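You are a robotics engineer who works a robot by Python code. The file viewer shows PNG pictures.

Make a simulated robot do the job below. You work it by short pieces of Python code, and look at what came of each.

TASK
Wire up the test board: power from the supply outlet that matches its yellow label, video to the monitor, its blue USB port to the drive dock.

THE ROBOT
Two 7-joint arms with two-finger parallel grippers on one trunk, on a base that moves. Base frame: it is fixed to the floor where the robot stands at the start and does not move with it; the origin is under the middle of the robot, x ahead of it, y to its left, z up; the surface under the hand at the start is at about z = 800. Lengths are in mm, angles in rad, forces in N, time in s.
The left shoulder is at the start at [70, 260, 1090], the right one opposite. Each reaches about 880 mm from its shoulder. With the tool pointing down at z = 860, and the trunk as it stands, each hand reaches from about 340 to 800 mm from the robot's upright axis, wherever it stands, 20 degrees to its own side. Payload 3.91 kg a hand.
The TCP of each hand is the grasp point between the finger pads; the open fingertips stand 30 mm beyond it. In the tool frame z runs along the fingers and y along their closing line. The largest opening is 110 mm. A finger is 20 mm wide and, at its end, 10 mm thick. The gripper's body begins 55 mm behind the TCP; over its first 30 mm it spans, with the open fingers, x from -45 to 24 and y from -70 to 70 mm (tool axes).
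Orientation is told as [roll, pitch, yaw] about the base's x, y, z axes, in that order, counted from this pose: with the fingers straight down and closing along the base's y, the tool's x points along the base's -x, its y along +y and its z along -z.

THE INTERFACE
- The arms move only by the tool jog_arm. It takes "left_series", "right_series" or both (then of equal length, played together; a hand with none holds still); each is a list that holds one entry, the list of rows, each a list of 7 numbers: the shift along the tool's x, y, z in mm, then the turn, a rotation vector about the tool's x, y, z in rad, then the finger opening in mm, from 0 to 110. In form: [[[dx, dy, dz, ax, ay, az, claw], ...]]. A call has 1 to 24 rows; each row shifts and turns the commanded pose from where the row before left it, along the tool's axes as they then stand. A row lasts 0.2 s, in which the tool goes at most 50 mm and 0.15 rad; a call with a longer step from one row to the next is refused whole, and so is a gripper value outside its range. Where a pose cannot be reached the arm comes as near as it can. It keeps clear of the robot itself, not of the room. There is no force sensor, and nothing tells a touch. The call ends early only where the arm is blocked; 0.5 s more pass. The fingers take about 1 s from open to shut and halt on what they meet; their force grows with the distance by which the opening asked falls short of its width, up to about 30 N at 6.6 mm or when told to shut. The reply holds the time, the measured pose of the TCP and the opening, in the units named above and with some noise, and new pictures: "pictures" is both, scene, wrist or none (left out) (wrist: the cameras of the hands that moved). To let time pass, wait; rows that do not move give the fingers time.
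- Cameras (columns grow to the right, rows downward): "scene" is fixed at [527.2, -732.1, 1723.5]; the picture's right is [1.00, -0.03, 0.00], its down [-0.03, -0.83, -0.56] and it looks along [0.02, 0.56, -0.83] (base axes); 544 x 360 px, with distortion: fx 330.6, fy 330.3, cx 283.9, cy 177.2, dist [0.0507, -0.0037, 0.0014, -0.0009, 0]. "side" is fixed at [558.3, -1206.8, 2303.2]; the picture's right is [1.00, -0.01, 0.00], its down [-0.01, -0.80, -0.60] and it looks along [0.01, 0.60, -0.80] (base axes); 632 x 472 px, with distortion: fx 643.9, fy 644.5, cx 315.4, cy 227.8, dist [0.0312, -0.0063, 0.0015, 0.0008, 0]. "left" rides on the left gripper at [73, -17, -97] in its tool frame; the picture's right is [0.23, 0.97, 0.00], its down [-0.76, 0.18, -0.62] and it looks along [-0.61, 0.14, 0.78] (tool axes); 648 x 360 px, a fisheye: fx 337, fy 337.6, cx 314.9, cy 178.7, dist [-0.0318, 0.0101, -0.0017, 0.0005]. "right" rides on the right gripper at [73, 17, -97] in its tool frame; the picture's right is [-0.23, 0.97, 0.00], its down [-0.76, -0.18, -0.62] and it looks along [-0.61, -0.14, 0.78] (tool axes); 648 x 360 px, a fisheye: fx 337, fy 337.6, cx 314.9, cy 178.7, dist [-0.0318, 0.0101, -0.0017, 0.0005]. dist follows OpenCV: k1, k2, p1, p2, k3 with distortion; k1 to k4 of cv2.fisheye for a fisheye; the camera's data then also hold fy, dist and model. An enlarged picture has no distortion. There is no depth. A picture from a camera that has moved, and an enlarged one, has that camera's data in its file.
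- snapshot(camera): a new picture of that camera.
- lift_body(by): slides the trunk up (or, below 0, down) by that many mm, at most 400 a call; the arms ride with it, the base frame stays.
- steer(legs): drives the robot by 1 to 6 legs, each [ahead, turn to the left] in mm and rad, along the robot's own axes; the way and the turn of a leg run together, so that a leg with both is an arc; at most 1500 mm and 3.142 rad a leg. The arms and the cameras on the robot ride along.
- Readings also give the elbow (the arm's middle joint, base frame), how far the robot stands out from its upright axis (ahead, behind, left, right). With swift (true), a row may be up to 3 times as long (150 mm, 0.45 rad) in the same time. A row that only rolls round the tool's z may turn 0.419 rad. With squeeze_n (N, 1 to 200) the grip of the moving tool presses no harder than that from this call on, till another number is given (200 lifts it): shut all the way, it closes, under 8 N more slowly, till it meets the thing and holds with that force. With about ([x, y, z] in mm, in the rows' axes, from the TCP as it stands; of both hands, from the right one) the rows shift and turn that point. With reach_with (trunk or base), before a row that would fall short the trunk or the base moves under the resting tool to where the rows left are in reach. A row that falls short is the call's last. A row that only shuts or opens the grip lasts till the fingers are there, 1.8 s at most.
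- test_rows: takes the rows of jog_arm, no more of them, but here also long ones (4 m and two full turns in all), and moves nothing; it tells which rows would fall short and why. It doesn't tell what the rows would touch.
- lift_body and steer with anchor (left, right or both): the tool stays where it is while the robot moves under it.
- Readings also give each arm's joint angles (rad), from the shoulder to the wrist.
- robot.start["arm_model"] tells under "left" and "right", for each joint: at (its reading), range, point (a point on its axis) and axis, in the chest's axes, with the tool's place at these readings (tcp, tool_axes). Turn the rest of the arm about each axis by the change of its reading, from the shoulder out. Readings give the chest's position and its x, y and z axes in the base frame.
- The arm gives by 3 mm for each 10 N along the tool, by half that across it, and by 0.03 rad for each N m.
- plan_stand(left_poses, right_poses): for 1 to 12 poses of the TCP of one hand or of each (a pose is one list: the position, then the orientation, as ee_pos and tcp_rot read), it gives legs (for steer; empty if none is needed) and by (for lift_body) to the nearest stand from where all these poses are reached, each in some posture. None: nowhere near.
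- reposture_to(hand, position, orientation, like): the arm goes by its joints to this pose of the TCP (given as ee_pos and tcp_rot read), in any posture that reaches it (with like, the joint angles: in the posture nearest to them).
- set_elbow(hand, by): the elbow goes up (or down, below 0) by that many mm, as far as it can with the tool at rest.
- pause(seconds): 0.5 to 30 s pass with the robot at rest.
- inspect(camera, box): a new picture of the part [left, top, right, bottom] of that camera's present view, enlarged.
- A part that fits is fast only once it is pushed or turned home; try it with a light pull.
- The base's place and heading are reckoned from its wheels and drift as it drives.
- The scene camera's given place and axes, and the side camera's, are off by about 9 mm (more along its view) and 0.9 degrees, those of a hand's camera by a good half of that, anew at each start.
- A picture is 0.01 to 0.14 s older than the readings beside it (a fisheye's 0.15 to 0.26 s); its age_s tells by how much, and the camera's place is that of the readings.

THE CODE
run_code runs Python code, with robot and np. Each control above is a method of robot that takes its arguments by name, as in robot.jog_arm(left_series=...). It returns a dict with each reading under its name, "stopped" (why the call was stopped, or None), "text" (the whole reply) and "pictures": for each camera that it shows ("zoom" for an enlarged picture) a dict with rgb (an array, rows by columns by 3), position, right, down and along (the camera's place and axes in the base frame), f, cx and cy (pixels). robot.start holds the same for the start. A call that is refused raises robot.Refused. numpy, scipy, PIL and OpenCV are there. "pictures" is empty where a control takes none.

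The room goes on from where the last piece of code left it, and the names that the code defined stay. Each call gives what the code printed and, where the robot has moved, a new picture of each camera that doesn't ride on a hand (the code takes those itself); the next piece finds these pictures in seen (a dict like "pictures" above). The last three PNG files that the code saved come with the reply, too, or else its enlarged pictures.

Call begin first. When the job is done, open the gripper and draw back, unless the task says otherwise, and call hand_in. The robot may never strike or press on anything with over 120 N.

Request:
begin()

```text
The code runs in /workdir/runs/start0.
t: 0.0
left_ee_pos: [456.7, -16.6, 1180.0]
left_tcp_rot: [0.0, 0.0, -0.001]
left_opening: 110.1
left_joint angles: [2.723, -0.162, -2.262, 1.419, -0.754, 1.246, -2.998]
left_elbow: [240.5, 176.7, 1419.9]
right_ee_pos: [344.7, -531.1, 1084.6]
right_tcp_rot: [-0.002, 0.001, -0.002]
right_opening: 110.1
right_joint angles: [0.026, 2.318, 0.08, 1.936, -1.353, 0.726, 2.039]
right_elbow: [93.6, -536.9, 1350.4]
trunk travel left (down, up): [-600.0, 340.0]
robot x, y, heading: [-1.6, -2.3, -0.004]
stands out: [502.0, 284.0, 325.0, 617.0]
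chest position: [-0.7, 1.2, 1089.5]
chest axes: [[1.0, 0.0, -0.0001], [0.0, 1.0, 0.0003], [0.0001, -0.0003, 1.0]]
at 0 s; pictures: scene, side
```

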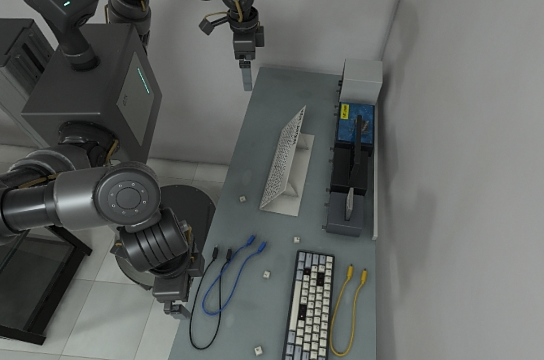

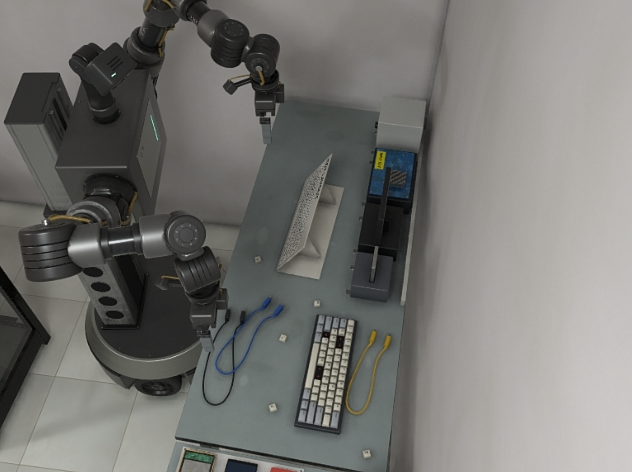

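```python
from PIL import Image
import json
print(robot.start.keys())
print(robot.start['text'] if 'text' in robot.start else '')
print(robot.start['arm_model'])
def save(p,name,scale=1):
    im=Image.fromarray(p['rgb'])
    if scale!=1: im=im.resize((int(im.width*scale),int(im.height*scale)),Image.LANCZOS)
    im.save(name)
r=robot.inspect(camera='side',box=[330,80,450,320]); save(r['pictures']['zoom'],'a.png')
print({k:v for k,v in r['pictures']['zoom'].items() if k!='rgb'}, r['pictures']['zoom']['rgb'].shape)
r=robot.snapshot(camera='left'); save(r['pictures']['left'],'b.png',2)
print({k:v for k,v in r['pictures']['left'].items() if k!='rgb'})
r=robot.snapshot(camera='right'); save(r['pictures']['right'],'c.png',2)
print(r['text'])
```

```text
dict_keys(['stopped', 'text', 't', 'left_ee_pos', 'left_tcp_rot', 'left_opening', 'left_joint angles', 'left_elbow', 'right_ee_pos', 'right_tcp_rot', 'right_opening', 'right_joint angles', 'right_elbow', 'trunk travel left (down, up)', 'robot x, y, heading', 'stands out', 'chest position', 'chest axes', 'pictures', 'arm_model'])
t: 0.0
left_ee_pos: [456.7, -16.6, 1180.0]
left_tcp_rot: [0.0, 0.0, -0.001]
left_opening: 110.1
left_joint angles: [2.723, -0.162, -2.262, 1.419, -0.754, 1.246, -2.998]
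left_elbow: [240.5, 176.7, 1419.9]
right_ee_pos: [344.7, -531.1, 1084.6]
right_tcp_rot: [-0.002, 0.001, -0.002]
right_opening: 110.1
right_joint angles: [0.026, 2.318, 0.08, 1.936, -1.353, 0.726, 2.039]
right_elbow: [93.6, -536.9, 1350.4]
trunk travel left (down, up): [-600.0, 340.0]
robot x, y, heading: [-1.6, -2.3, -0.004]
stands out: [502.0, 284.0, 325.0, 617.0]
chest position: [-0.7, 1.2, 1089.5]
chest axes: [[1.0, 0.0, -0.0001], [0.0, 1.0, 0.0003], [0.0001, -0.0003, 1.0]]
{'left': {'at': [2.72306, -0.16301, -2.2623, 1.41913, -0.75468, 1.24617, -2.999], 'range': [[-1.15192, 2.96706], [-0.40143, 2.56563], [-2.56563, 2.56563], [0.03491, 2.51327], [-1.46608, 1.46608], [-2.00713, 2.00713], [-3.00197, 3.00197]], 'point': [[69.9, 188.1, 0.0], [69.9, 260.4, 0.0], [115.4, 242.0, 102.4], [238.1, 175.5, 329.6], [383.9, -5.9, 305.1], [456.7, -16.3, 280.3], [456.7, -16.3, 225.3]], 'axis': [[0.0, -1.0, 0.0003], [-0.9138, 0.0001, 0.4063], [-0.4009, 0.162, -0.9017], [0.7459, 0.6292, -0.2186], [-0.3159, 0.0452, -0.9477], [0.1417, 0.9899, 0.0], [0.0001, -0.0001, 1.0]], 'slides': [False, False, False, False, False, False, False], 'tcp': [456.7, -16.3, 90.3], 'tool_axes': [[-1.0, -0.0004, 0.0001], [-0.0004, 1.0, 0.0001], [-0.0001, 0.0001, -1.0]]}, 'right': {'at': [0.0267, 2.31692, 0.07976, 1.9347, -1.35246, 0.72676, 2.03872], 'range': [[-1.15192, 2.96706], [-0.40143, 2.56563], [-2.56563, 2.56563], [0.03491, 2.51327], [-1.46608, 1.46608], [-2.00713, 2.00713], [-3.00197, 3.00197]], 'point': [[69.9, -187.5, 0.1], [69.9, -259.9, 0.1], [67.8, -343.2, 77.2], [93.8, -536.0, 259.6], [321.6, -484.3, 242.7], [344.8, -530.3, 184.7], [344.8, -530.3, 129.7]], 'axis': [[0.0, -1.0, 0.0003], [-0.9996, 0.0, -0.0268], [-0.0182, -0.7341, 0.6788], [-0.0993, 0.6768, 0.7294], [0.3371, -0.6668, 0.6646], [0.8925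, 0.4511, -0.0002], [0.0, -0.0003, -1.0]], 'slides': [False, False, False, False, False, False, False], 'tcp': [344.8, -530.3, -5.3], 'tool_axes': [[-1.0, 0.0, 0.0], [0.0, 1.0, -0.0003], [0.0, -0.0003, -1.0]]}}
{'position': array([  558.3, -1206.8,  2303.2]), 'right': array([ 1.    , -0.0092,  0.    ]), 'down': array([-0.0073, -0.8009, -0.5987]), 'along': array([ 0.0055,  0.5987, -0.801 ]), 'f': 1269.9, 'cx': 169.0, 'cy': 290.9, 'age_s': 0.115} (472, 632, 3)
{'position': array([ 384.2,  -32.6, 1277.8]), 'right': array([-0.2284,  0.9735,  0.001 ]), 'down': array([0.7629, 0.1783, 0.6215]), 'along': array([ 0.605 ,  0.1428, -0.7834]), 'f': 337.0, 'cx': 314.9, 'cy': 178.7, 'fy': 337.6, 'dist': array([-0.0318,  0.0101, -0.0017,  0.0005]), 'model': 'fisheye', 'age_s': 0.199}
taken
at 0 s; pictures: a.png, b.png, c.png
```

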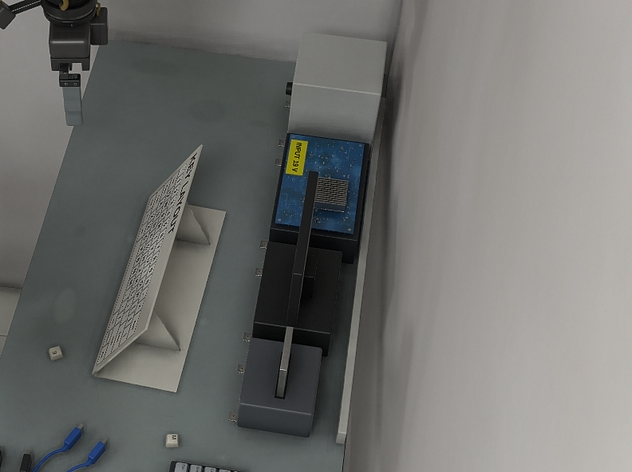

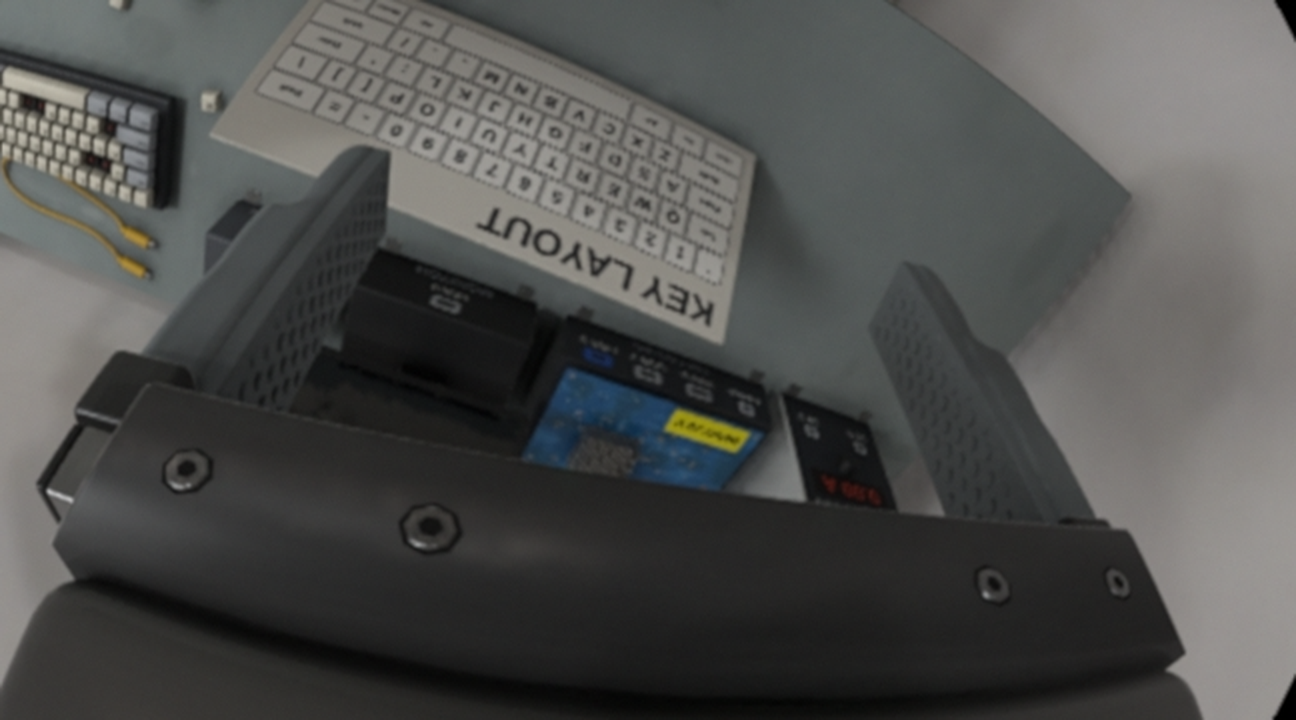

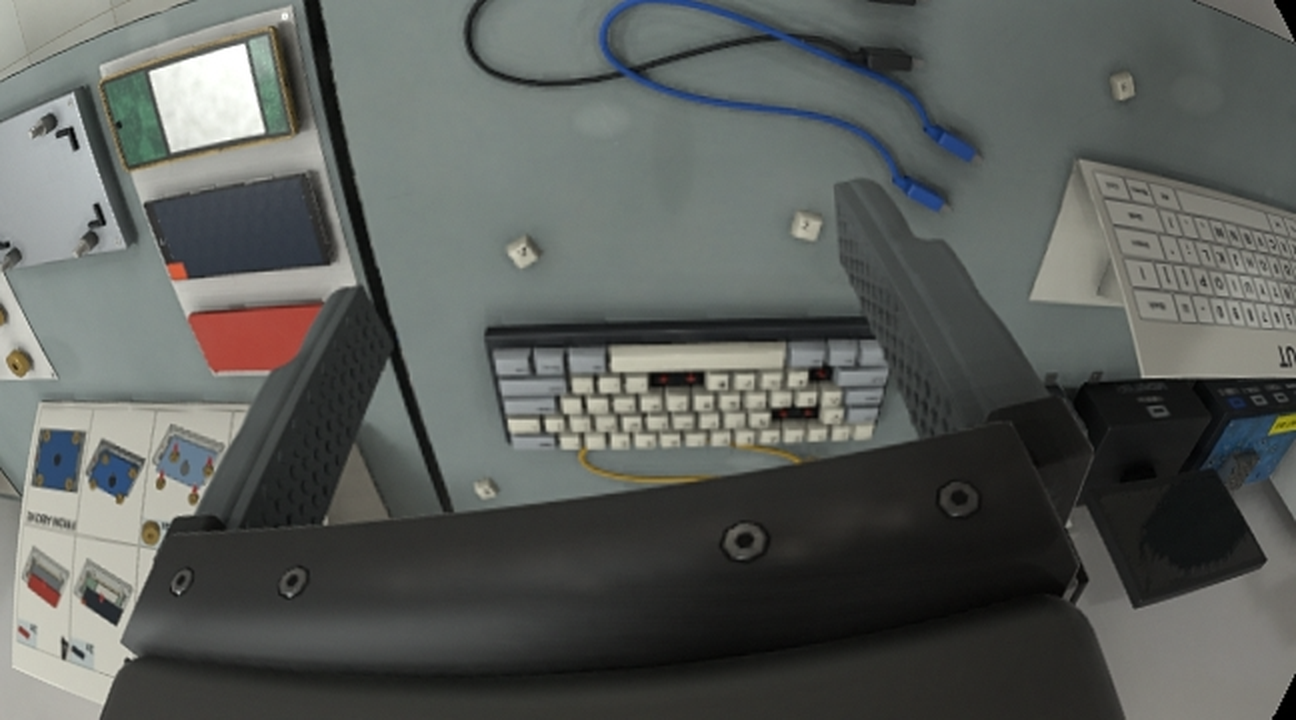

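```python
import cv2
from scipy.spatial.transform import Rotation as Rot
def ray(p,u,v):
    f=p['f']; fy=p.get('fy',f)
    K=np.array([[f,0,p['cx']],[0,fy,p['cy']],[0,0,1.]])
    pt=np.array([[[u,v]]],float)
    if 'dist' in p and p.get('model')=='fisheye':
        x,y=cv2.fisheye.undistortPoints(pt,K,np.array(p['dist'],float).reshape(4,1))[0,0]
    elif 'dist' in p:
        x,y=cv2.undistortPoints(pt,K,np.array(p['dist'],float))[0,0]
    else:
        x,y=(u-p['cx'])/f,(v-p['cy'])/fy
    d=x*np.array(p['right'])+y*np.array(p['down'])+np.array(p['along'])
    return np.array(p['position'],float),d/np.linalg.norm(d)
def onz(p,u,v,z):
    o,d=ray(p,u,v); return o+d*(z-o[2])/d[2]
def onplane(p,u,v,p0,n):
    o,d=ray(p,u,v); n=np.array(n,float); return o+d*((np.array(p0)-o)@n)/(d@n)
def tri(obs):
    A=np.zeros((3,3));b=np.zeros(3);rs=[]
    for p,u,v in obs:
        o,d=ray(p,u,v);M=np.eye(3)-np.outer(d,d);A+=M;b+=M@o;rs.append((o,d))
    X=np.linalg.solve(A,b)
    return X,[round(float(np.linalg.norm(np.cross(X-o,d))),2) for o,d in rs]
def proj(p,X):
    X=np.atleast_2d(np.array(X,float))-np.array(p['position'])
    c=np.stack([X@p['right'],X@p['down'],X@p['along']],1)
    f=p['f']; fy=p.get('fy',f)
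    K=np.array([[f,0,p['cx']],[0,fy,p['cy']],[0,0,1.]])
    if 'dist' in p and p.get('model')=='fisheye':
        return cv2.fisheye.projectPoints(c.reshape(-1,1,3),np.zeros(3),np.zeros(3),K,np.array(p['dist'],float))[0].reshape(-1,2)
    return cv2.projectPoints(c,np.zeros(3),np.zeros(3),K,np.array(p.get('dist',np.zeros(5)),float))[0].reshape(-1,2)
np.set_printoptions(precision=3,suppress=True,linewidth=150)
S0=robot.start['pictures']
print({k:v for k,v in S0['side'].items() if k!='rgb'})
z1=robot.inspect(camera='side',box=[190,285,310,415])['pictures']['zoom']; save(z1,'a.png',1.5)
z2=robot.inspect(camera='side',box=[320,315,420,425])['pictures']['zoom']; save(z2,'b.png',1.5)
z3=robot.inspect(camera='left',box=[250,140,460,260])['pictures']['zoom']; save(z3,'c.png',1.5)
print({k:v for k,v in z3.items() if k!='rgb'},z3['rgb'].shape)
```

```text
{'position': array([  558.3, -1206.8,  2303.2]), 'right': array([ 1.   , -0.009,  0.   ]), 'down': array([-0.007, -0.801, -0.599]), 'along': array([ 0.005,  0.599, -0.801]), 'f': 643.9, 'cx': 315.4, 'cy': 227.8, 'fy': 644.5, 'dist': array([ 0.031, -0.006,  0.002,  0.001,  0.   ]), 'model': 'radial', 'age_s': 0.115}
{'position': array([ 384.2,  -32.6, 1277.8]), 'right': array([-0.228,  0.974,  0.001]), 'down': array([0.763, 0.178, 0.622]), 'along': array([ 0.605,  0.143, -0.783]), 'f': 963.1, 'cx': 192.1, 'cy': 256.1, 'age_s': 0.199} (648, 648, 3)
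at 0 s; pictures: a.png, b.png, c.png
```

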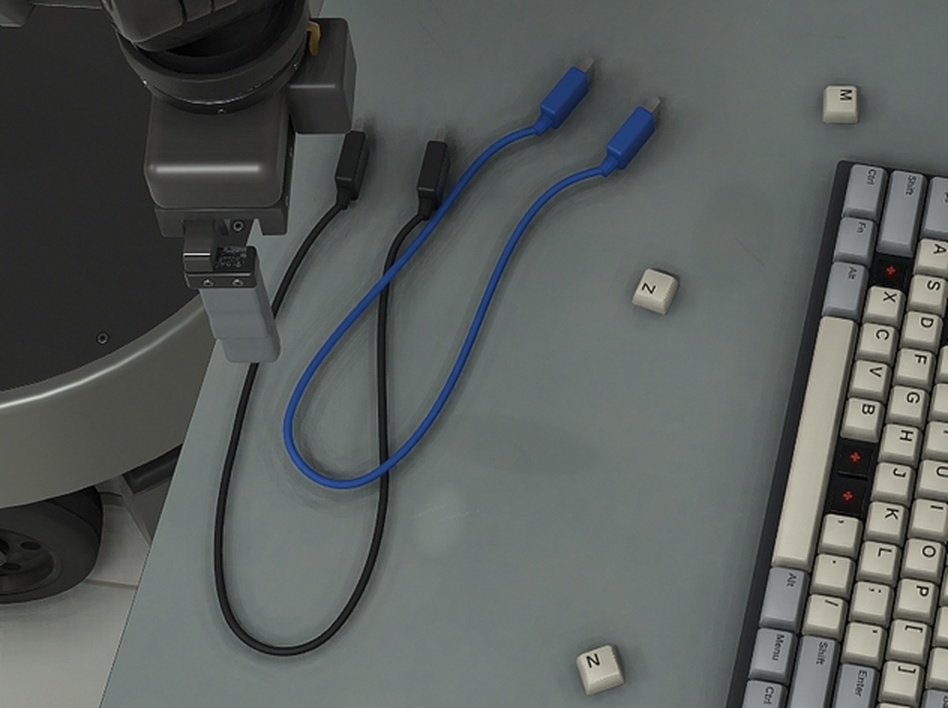

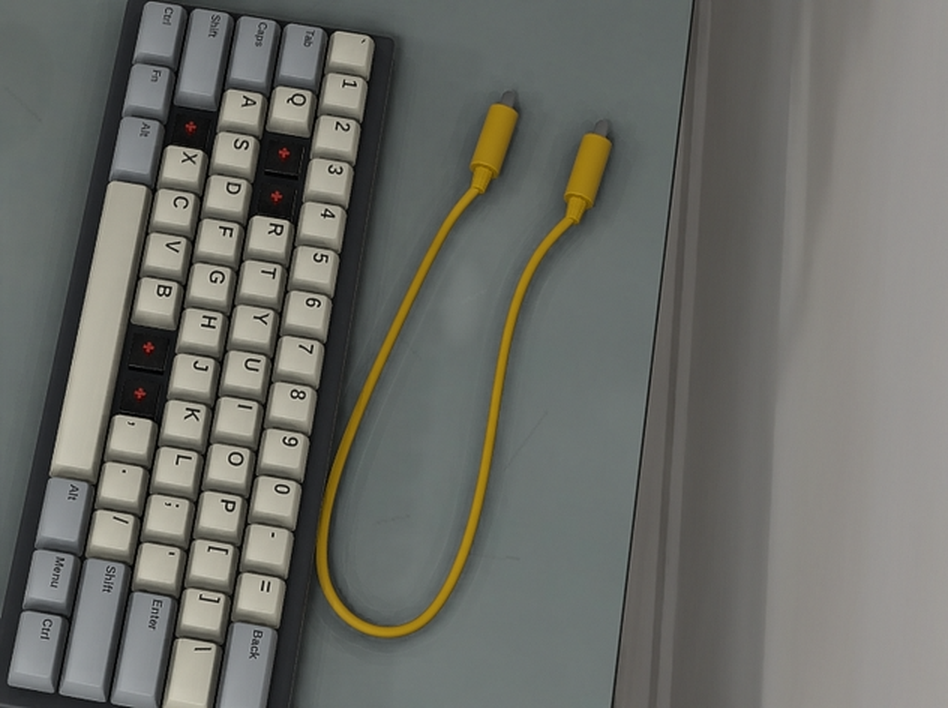

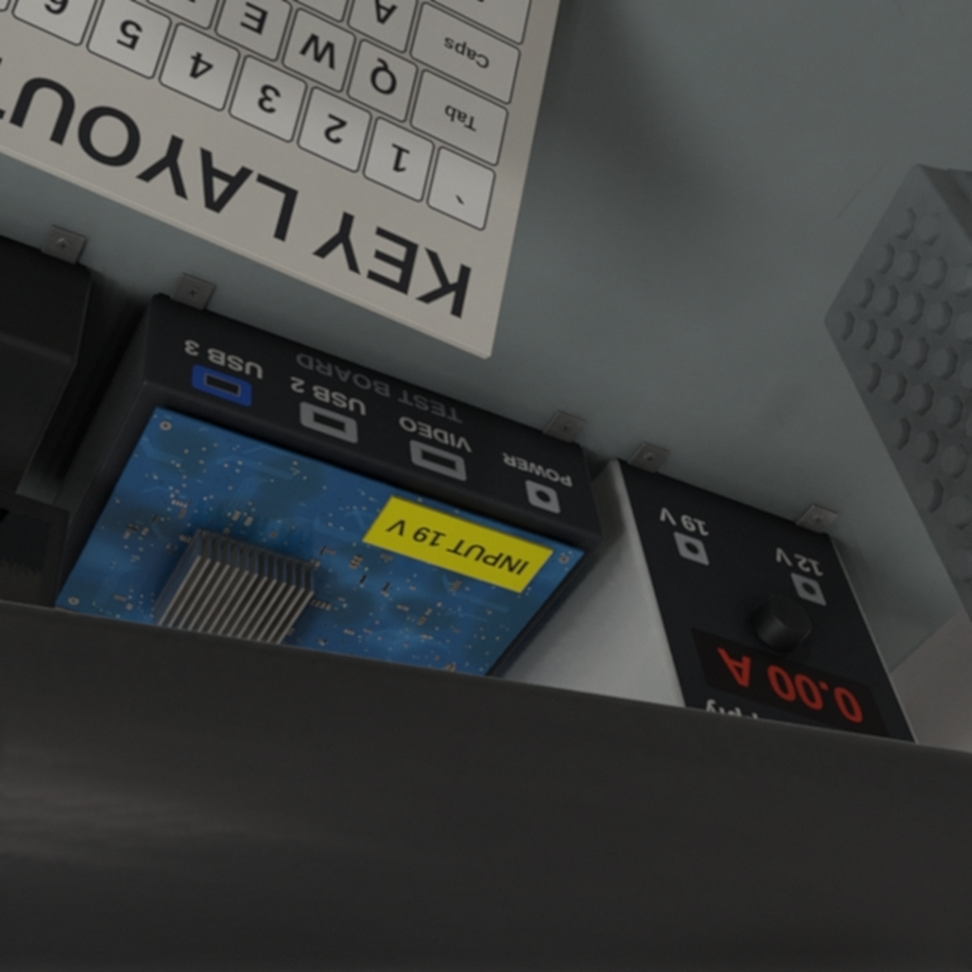

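```python
z4=robot.inspect(camera='side',box=[340,90,440,200])['pictures']['zoom']; save(z4,'a.png',2)
z5=robot.inspect(camera='side',box=[330,190,430,310])['pictures']['zoom']; save(z5,'b.png',2)
z6=robot.inspect(camera='side',box=[260,145,370,290])['pictures']['zoom']; save(z6,'c.png',2)
```

```text
at 0 s; pictures: a.png, b.png, c.png
```

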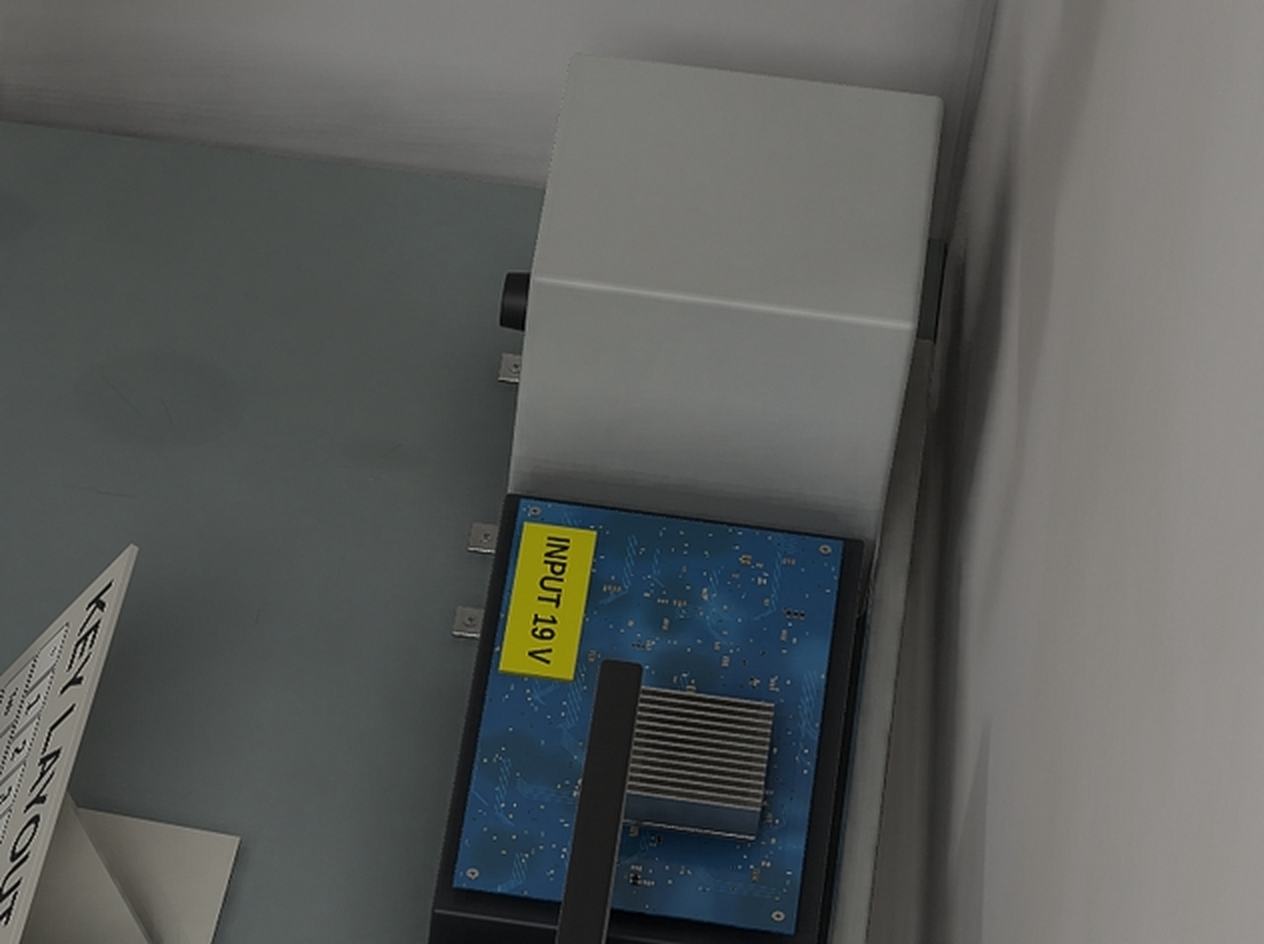

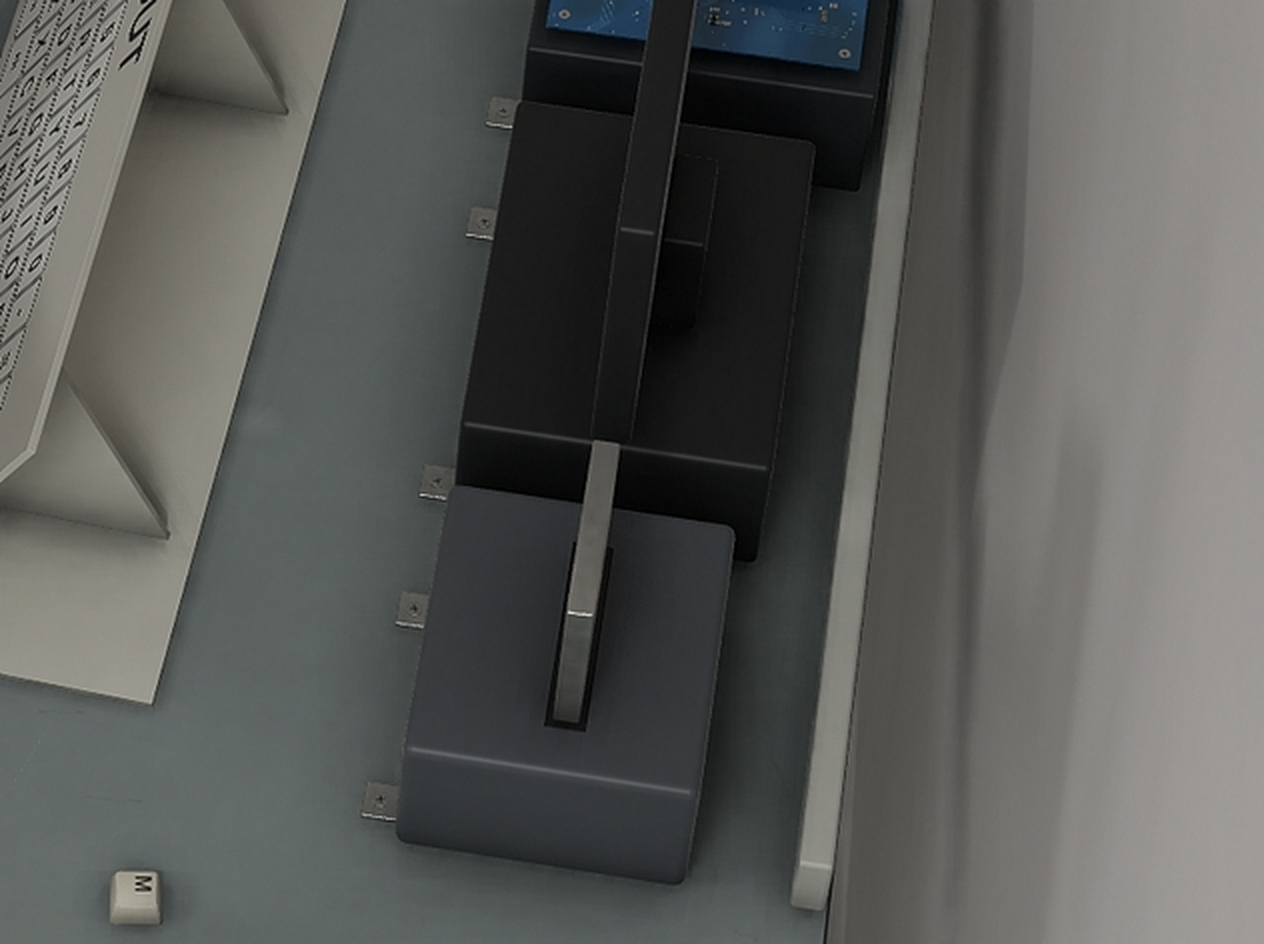

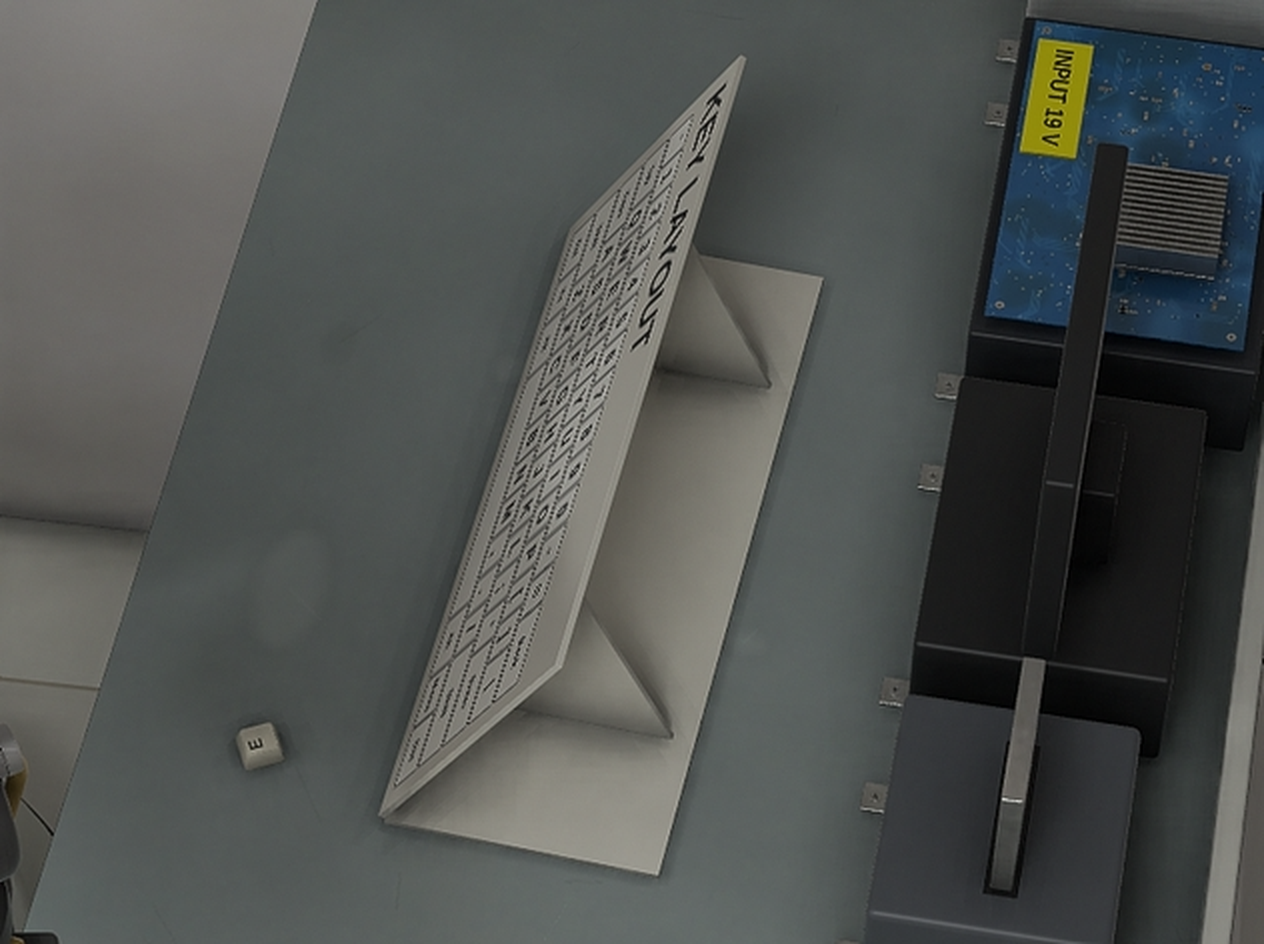

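```python
z7=robot.inspect(camera='scene',box=[250,50,400,250])['pictures']['zoom']; save(z7,'a.png',2.5)
z8=robot.inspect(camera='left',box=[80,0,400,240])['pictures']['zoom']; save(z8,'b.png',1.5)
z9=robot.inspect(camera='right',box=[490,70,648,310])['pictures']['zoom']; save(z9,'c.png',1.5)
```

```text
at 0 s; pictures: a.png, b.png, c.png
```

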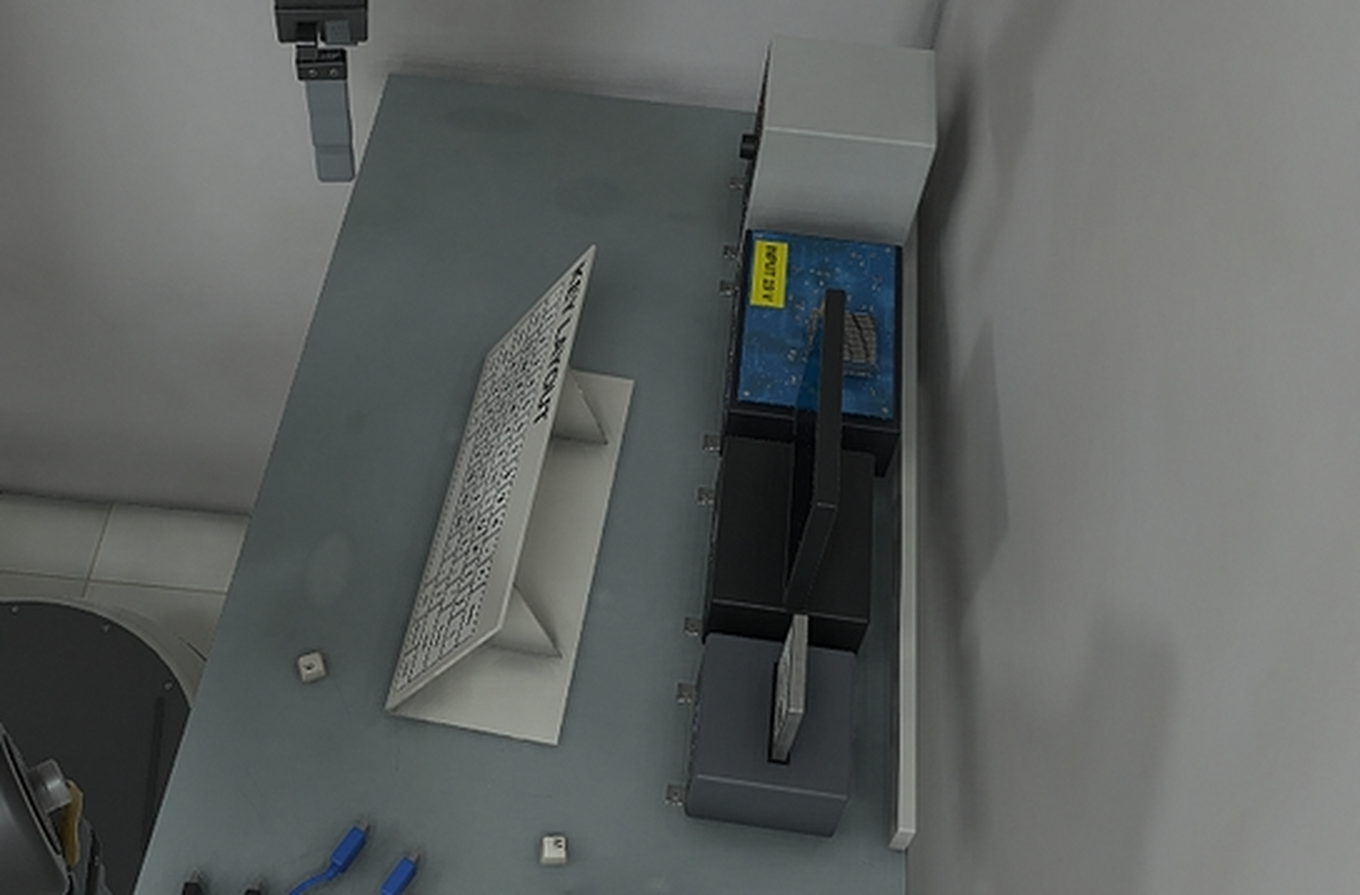

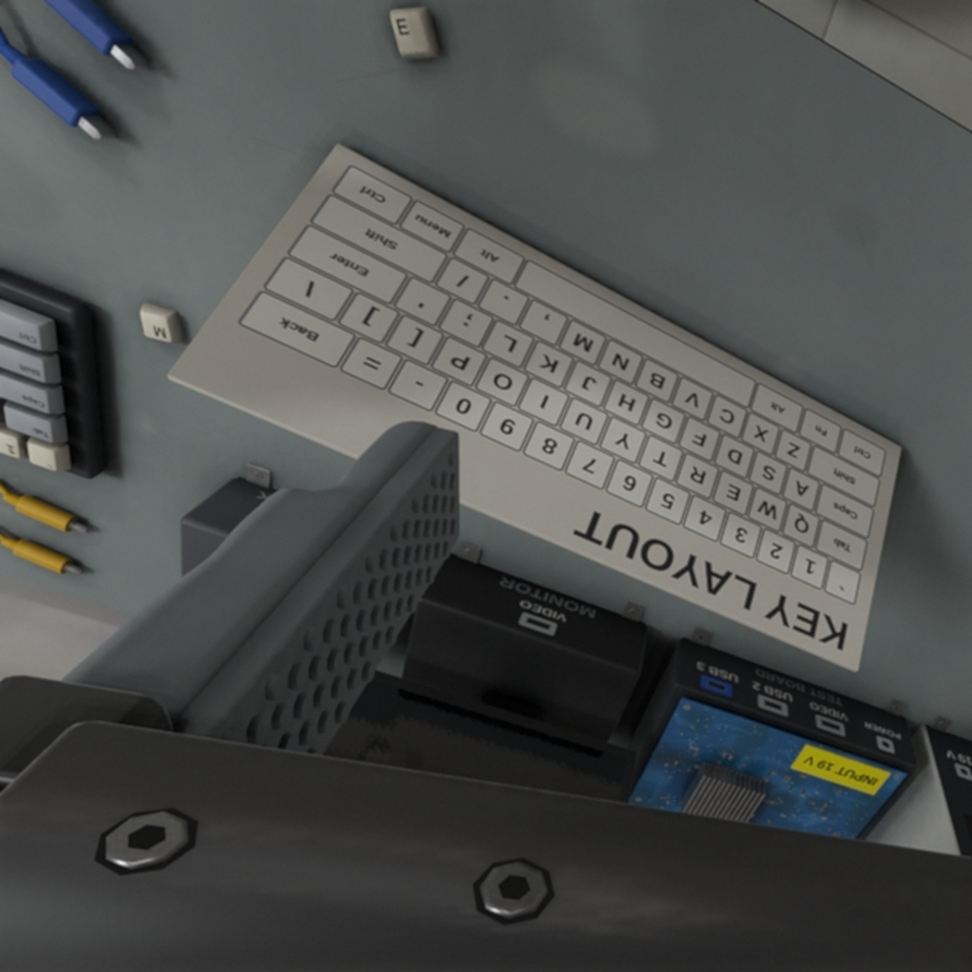

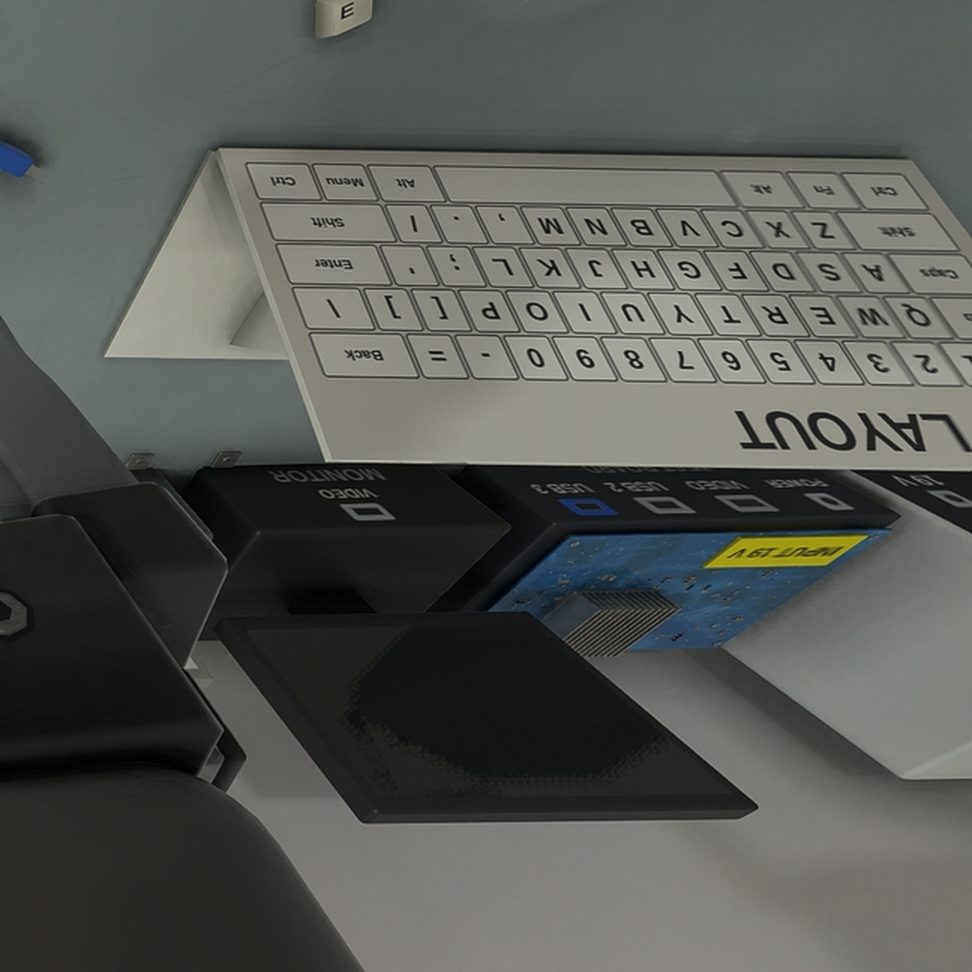

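```python
def o(p,u,v,s): return (p,(u+0.5)/s-0.5,(v+0.5)/s-0.5)
pts={
'sign_top_far':[o(z6,743,57,2),o(z7,595,245,2.5),o(z8,858,669,1.5),o(z3,490,357,1.5)],
'sign_top_near':[o(z6,560,668,2),o(z7,499,628,2.5),o(z8,169,378,1.5),o(z9,328,461,1.5)],
'sign_bot_near':[o(z6,381,816,2),o(z7,388,708,2.5),o(z8,338,146,1.5),o(z9,217,150,1.5)],
'sign_bot_far':[o(z6,568,234,2),o(z7,486,357,2.5),o(z8,901,450,1.5),o(z9,909,160,1.5)],
'sign_back_near':[o(z6,659,875,2),o(z7,556,743,2.5),o(z9,105,357,1.5)],
'tab_mon_near':[o(z5,436,481,2),o(z7,692,626,2.5),o(z8,468,551,1.5),o(z9,227,459,1.5)],
'tab_mon_far':[o(z5,484,222,2),o(z7,706,496,2.5),o(z8,634,610,1.5)],
'tab_b_near':[o(z5,503,111,2),o(z7,711,442,2.5),o(z8,702,636,1.5)],
'tab_b_far':[o(z4,469,621,2),o(z7,727,288,2.5),o(z8,898,707,1.5)],
'tab_dock_near':[o(z5,380,800,2),o(z7,675,794,2.5),o(z8,258,474,1.5)],
'usb3':[o(z8,716,686,1.5),o(z9,586,507,1.5)],
'video':[o(z8,830,724,1.5),o(z9,744,503,1.5)],
'power':[o(z8,886,745,1.5),o(z9,827,501,1.5)],
'19':[o(z3,692,548,1.5),o(z9,951,499,1.5)],
'mon':[o(z8,538,623,1.5),o(z9,367,512,1.5)],
'screen_top_near':[o(z5,621,229,2),o(z7,818,505,2.5),o(z9,372,812,1.5)],
'screen_top_far':[o(z4,603,660,2),o(z7,827,290,2.5),o(z9,758,810,1.5)],
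'supply_top':[o(z4,533,279,2),o(z7,763,129,2.5),o(z9,903,779,1.5)],
}
for k,v in pts.items(): print(k,*tri(v))
print('sign back far',onz(*o(z6,823,278,2),800))
for n,(u,v) in dict(b1=(590,65),b1r=(545,120),b2=(655,105),b2r=(615,160),k1=(358,122),k1r=(345,195),k2=(440,135),k2r=(428,200)).items(): print(n,onz(*o(z1,u,v,1.5),806))
for n,(u,v) in dict(y1=(511,92),y1r=(484,172),y2=(603,122),y2r=(579,202)).items(): print(n,onz(*o(z2,u,v,1.5),806))
s=S0['side']
for uv in [(274,102),(176,438),(400,340),(392,440),(425,105)]: print(uv,onz(s,*uv,800))
```

```text
sign_top_far [621.055  84.079 941.139] [5.39, 6.76, 1.31, 0.25]
sign_top_near [ 541.01  -252.972  942.784] [3.64, 7.71, 3.89, 8.51]
sign_bot_near [ 462.618 -231.539  804.89 ] [3.28, 9.24, 5.76, 9.13]
sign_bot_far [543.907 100.032 803.103] [6.58, 5.87, 3.71, 8.85]
sign_back_near [ 580.2   -264.323  808.414] [3.25, 8.57, 7.82]
tab_mon_near [ 683.998 -168.109  802.148] [3.84, 8.14, 3.63, 8.88]
tab_mon_far [705.898 -45.905 801.122] [3.65, 6.42, 2.84]
tab_b_near [716.085   7.259 801.755] [4.09, 5.97, 1.95]
tab_b_far [748.852 176.717 801.244] [4.56, 5.87, 1.46]
tab_dock_near [ 656.327 -298.678  803.727] [3.08, 6.65, 3.82]
usb3 [738.815  21.536 834.162] [4.39, 4.39]
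video [757.177 115.857 833.494] [5.15, 5.15]
power [768.486 166.333 832.865] [4.77, 4.77]
19 [782.523 238.732 833.224] [5.48, 5.48]
mon [ 710.528 -111.335  835.712] [4.25, 4.25]
screen_top_near [ 732.473 -213.121 1007.069] [5.07, 8.23, 9.45]
screen_top_far [ 765.754  -37.376 1009.451] [4.96, 7.16, 8.59]
supply_top [ 754.888   75.644 1027.319] [29.31, 30.54, 59.24]
sign back far [658.085  69.29  800.   ]
b1 [ 447.647 -317.834  806.   ]
b1r [ 426.801 -348.489  806.   ]
b2 [ 479.993 -340.631  806.   ]
b2r [ 461.372 -370.831  806.   ]
k1 [ 336.156 -348.764  806.   ]
k1r [ 332.786 -388.642  806.   ]
k2 [ 376.336 -356.324  806.   ]
k2r [ 372.636 -391.702  806.   ]
y1 [ 721.829 -416.938  806.   ]
y1r [ 708.839 -452.205  806.   ]
y2 [ 757.668 -430.643  806.   ]
y2r [ 745.47  -465.582  806.   ]
(274, 102) [432.263 453.272 800.   ]
(176, 438) [ 237.516 -691.679  800.   ]
(400, 340) [ 783.033 -445.316  800.   ]
(392, 440) [ 741.327 -701.233  800.   ]
(425, 105) [945.028 433.126 800.   ]
at 0 s; pictures: none, as the robot has not moved
```

```python
import time, pickle
R0=np.diag([-1.,1,-1])
def RPY(r,p,y): return Rot.from_euler('xyz',[r,p,y]).as_matrix()@R0
def toRPY(R): return Rot.from_matrix(R@R0.T).as_euler('xyz')
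ST={'r':robot.start}
def upd(r):
    if 'left_ee_pos' in r: ST['r']=r
    if r.get('stopped'): print('STOPPED:',r['stopped'])
    return r
def pose(h,r=None):
    r=r or ST['r']; return np.array(r[h+'_ee_pos'],float),RPY(*r[h+'_tcp_rot'])
OP={'left':110.,'right':110.}
def mkrows(p0,Ra,p1,Rb,op,n):
    rv=Rot.from_matrix(Ra.T@Rb).as_rotvec()/n; d=(p1-p0)/n; rows=[];R=Ra.copy()
    for i in range(n):
        rows.append([*map(float,R.T@d),*map(float,rv),float(op)]); R=R@Rot.from_rotvec(rv).as_matrix()
    return rows
def nsteps(p0,Ra,p1,Rb,step,astep):
    return max(1,int(np.ceil(np.linalg.norm(p1-p0)/step)),int(np.ceil(Rot.from_matrix(Ra.T@Rb).magnitude()/astep)))
def show(h):
    r=ST['r']; print(h,'t',r['t'],r[h+'_ee_pos'],r[h+'_tcp_rot'],'op',r[h+'_opening'],'q',r[h+'_joint angles'],'elb',r[h+'_elbow'])
def goto(h,p=None,R=None,op=None,step=30,astep=0.12,quiet=False,**kw):
    p0,Ra=pose(h); p1=p0 if p is None else np.array(p,float); Rb=Ra if R is None else R
    if op is not None: OP[h]=op
    rows=mkrows(p0,Ra,p1,Rb,OP[h],nsteps(p0,Ra,p1,Rb,step,astep))
    for i in range(0,len(rows),24):
        r=upd(robot.jog_arm(**{h+'_series':[rows[i:i+24]]},**kw))
        if r['stopped']: print(r['text']);break
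    if not quiet: show(h)
    return r
def test(h,p,R):
    p0,Ra=pose(h); p1=np.array(p,float)
    rows=mkrows(p0,Ra,p1,R,OP[h],min(24,nsteps(p0,Ra,p1,R,45,0.14)))
    return robot.test_rows(**{h+'_series':[rows]})['text']
def zoom(cam,box,name=None,s=1.5):
    z=robot.inspect(camera=cam,box=[int(round(b)) for b in box])['pictures']['zoom']
    if name: save(z,name,s)
    return z
z=zoom('right',[400,0,520,120],'a.png')
r=upd(robot.pause(seconds=0.5)); print(r['text'])
```

```text
t: 0.5
left_ee_pos: [456.7, -16.6, 1180.0]
left_tcp_rot: [0.0, 0.0, -0.001]
left_opening: 110.1
left_joint angles: [2.723, -0.162, -2.262, 1.419, -0.754, 1.246, -2.998]
left_elbow: [240.5, 176.7, 1419.9]
right_ee_pos: [344.7, -531.1, 1084.6]
right_tcp_rot: [-0.002, 0.001, -0.002]
right_opening: 110.1
right_joint angles: [0.026, 2.318, 0.08, 1.936, -1.353, 0.726, 2.039]
right_elbow: [93.6, -536.9, 1350.4]
trunk travel left (down, up): [-600.0, 340.0]
robot x, y, heading: [-1.6, -2.3, -0.004]
stands out: [502.0, 284.0, 325.0, 617.0]
chest position: [-0.7, 1.2, 1089.5]
chest axes: [[1.0, 0.0, -0.0001], [0.0, 1.0, 0.0003], [0.0001, -0.0003, 1.0]]
at 1 s; pictures: scene, side, a.png
```

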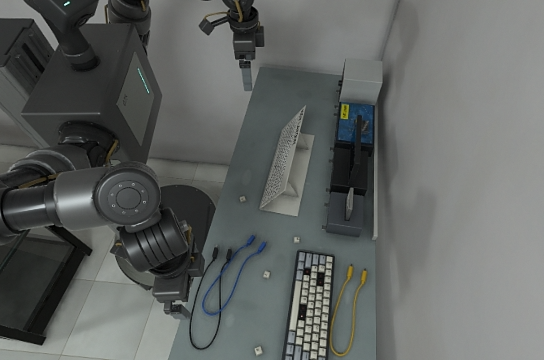

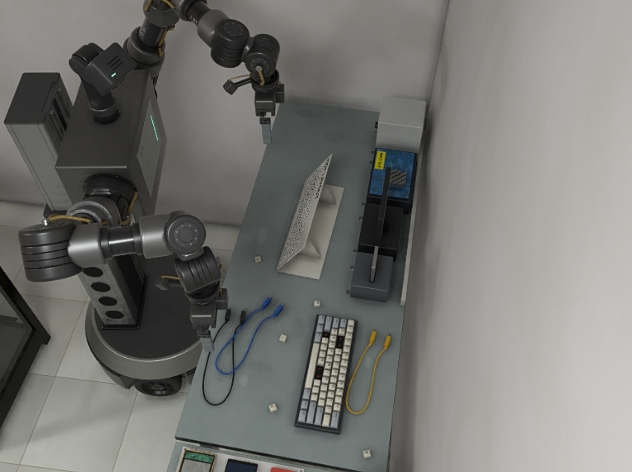

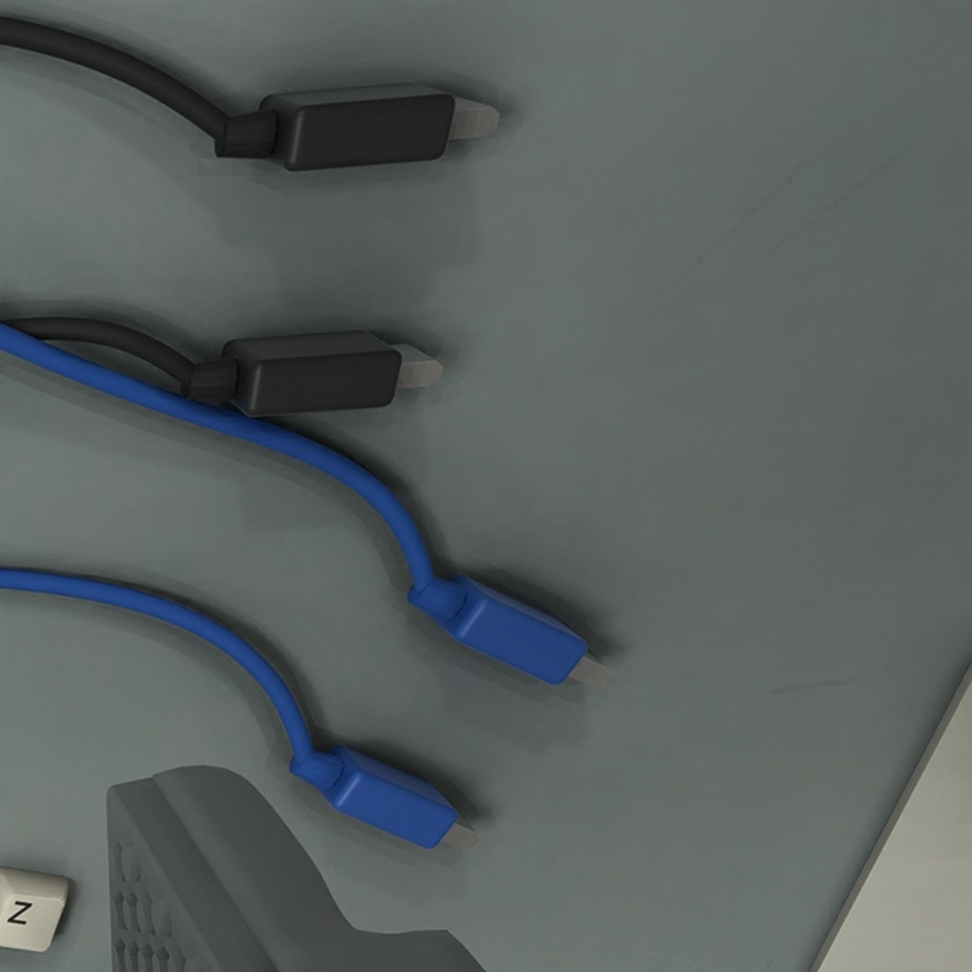

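```python
print(test('right',[400,-420,950],RPY(0,0,0.6)))
goto('right',[400,-420,1000],RPY(0,0,0.3))
goto('right',[400,-420,930],RPY(0,0,0.6))
p=robot.snapshot(camera='right')['pictures']['right']; save(p,'a.png',2)
print(proj(p,[[447,-318,806],[480,-340,806],[336,-349,806],[376,-356,806]]))
```

```text
every row is in reach
right t 2.3 [400.7, -417.9, 1001.0] [0.001, -0.004, 0.301] op 110.1 q [-0.323, 2.363, 0.34, 2.161, -1.028, 0.543, 2.286] elb [183.9, -521.2, 1345.3]
right t 3.5 [400.2, -420.8, 927.3] [0.005, 0.007, 0.601] op 110.1 q [-0.485, 2.318, 0.305, 2.204, -0.942, 0.349, 2.016] elb [220.1, -531.8, 1310.1]
[[410.674 163.854]
 [369.31  185.562]
 [448.293  26.675]
 [413.85   70.737]]
at 4 s; pictures: scene, side, a.png
```

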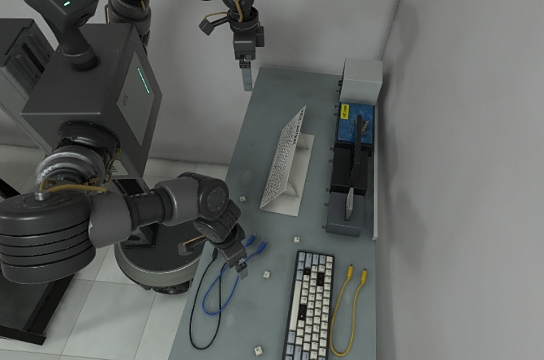

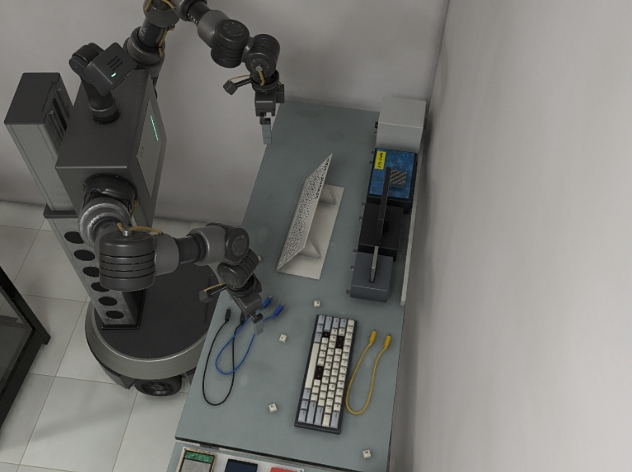

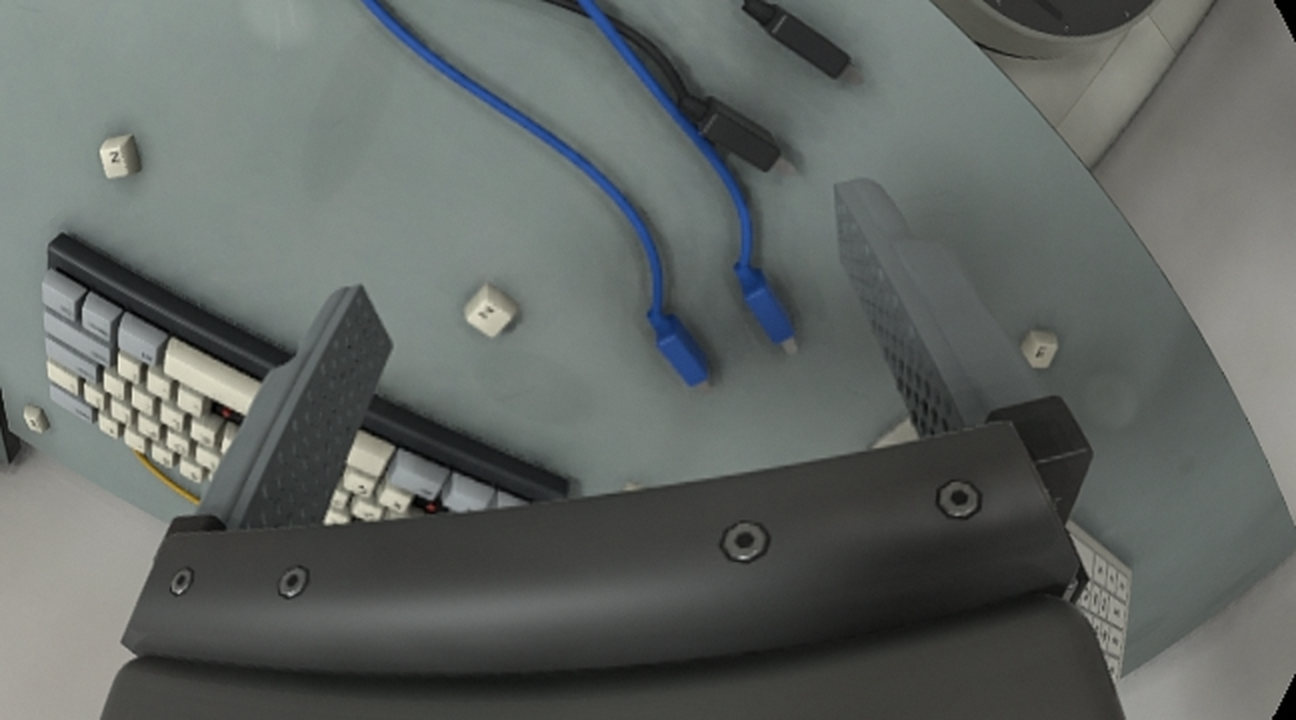

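```python
za=zoom('right',[335,0,435,100],'a.png')
zb=zoom('right',[315,115,410,205],'b.png')
zc=zoom('scene',[205,228,280,275],'c.png',2)
print(ST['r']['text'])
```

```text
t: 3.5
left_ee_pos: [456.3, -16.5, 1180.2]
left_tcp_rot: [0.0, 0.0, -0.001]
left_opening: 110.1
left_joint angles: [2.723, -0.164, -2.262, 1.419, -0.754, 1.246, -2.998]
left_elbow: [240.5, 176.7, 1419.9]
right_ee_pos: [400.2, -420.8, 927.3]
right_tcp_rot: [0.005, 0.007, 0.601]
right_opening: 110.1
right_joint angles: [-0.485, 2.318, 0.305, 2.204, -0.942, 0.349, 2.016]
right_elbow: [220.1, -531.8, 1310.1]
right joints allow a turn about the tool's z of: [0.873, -4.887]
trunk travel left (down, up): [-600.0, 340.0]
robot x, y, heading: [-1.6, -2.3, -0.004]
stands out: [502.0, 284.0, 326.0, 615.0]
chest position: [-0.6, 1.5, 1089.7]
chest axes: [[1.0, 0.0, -0.0002], [0.0, 1.0, 0.0], [0.0002, 0.0, 1.0]]
at 4 s; pictures: a.png, b.png, c.png
```

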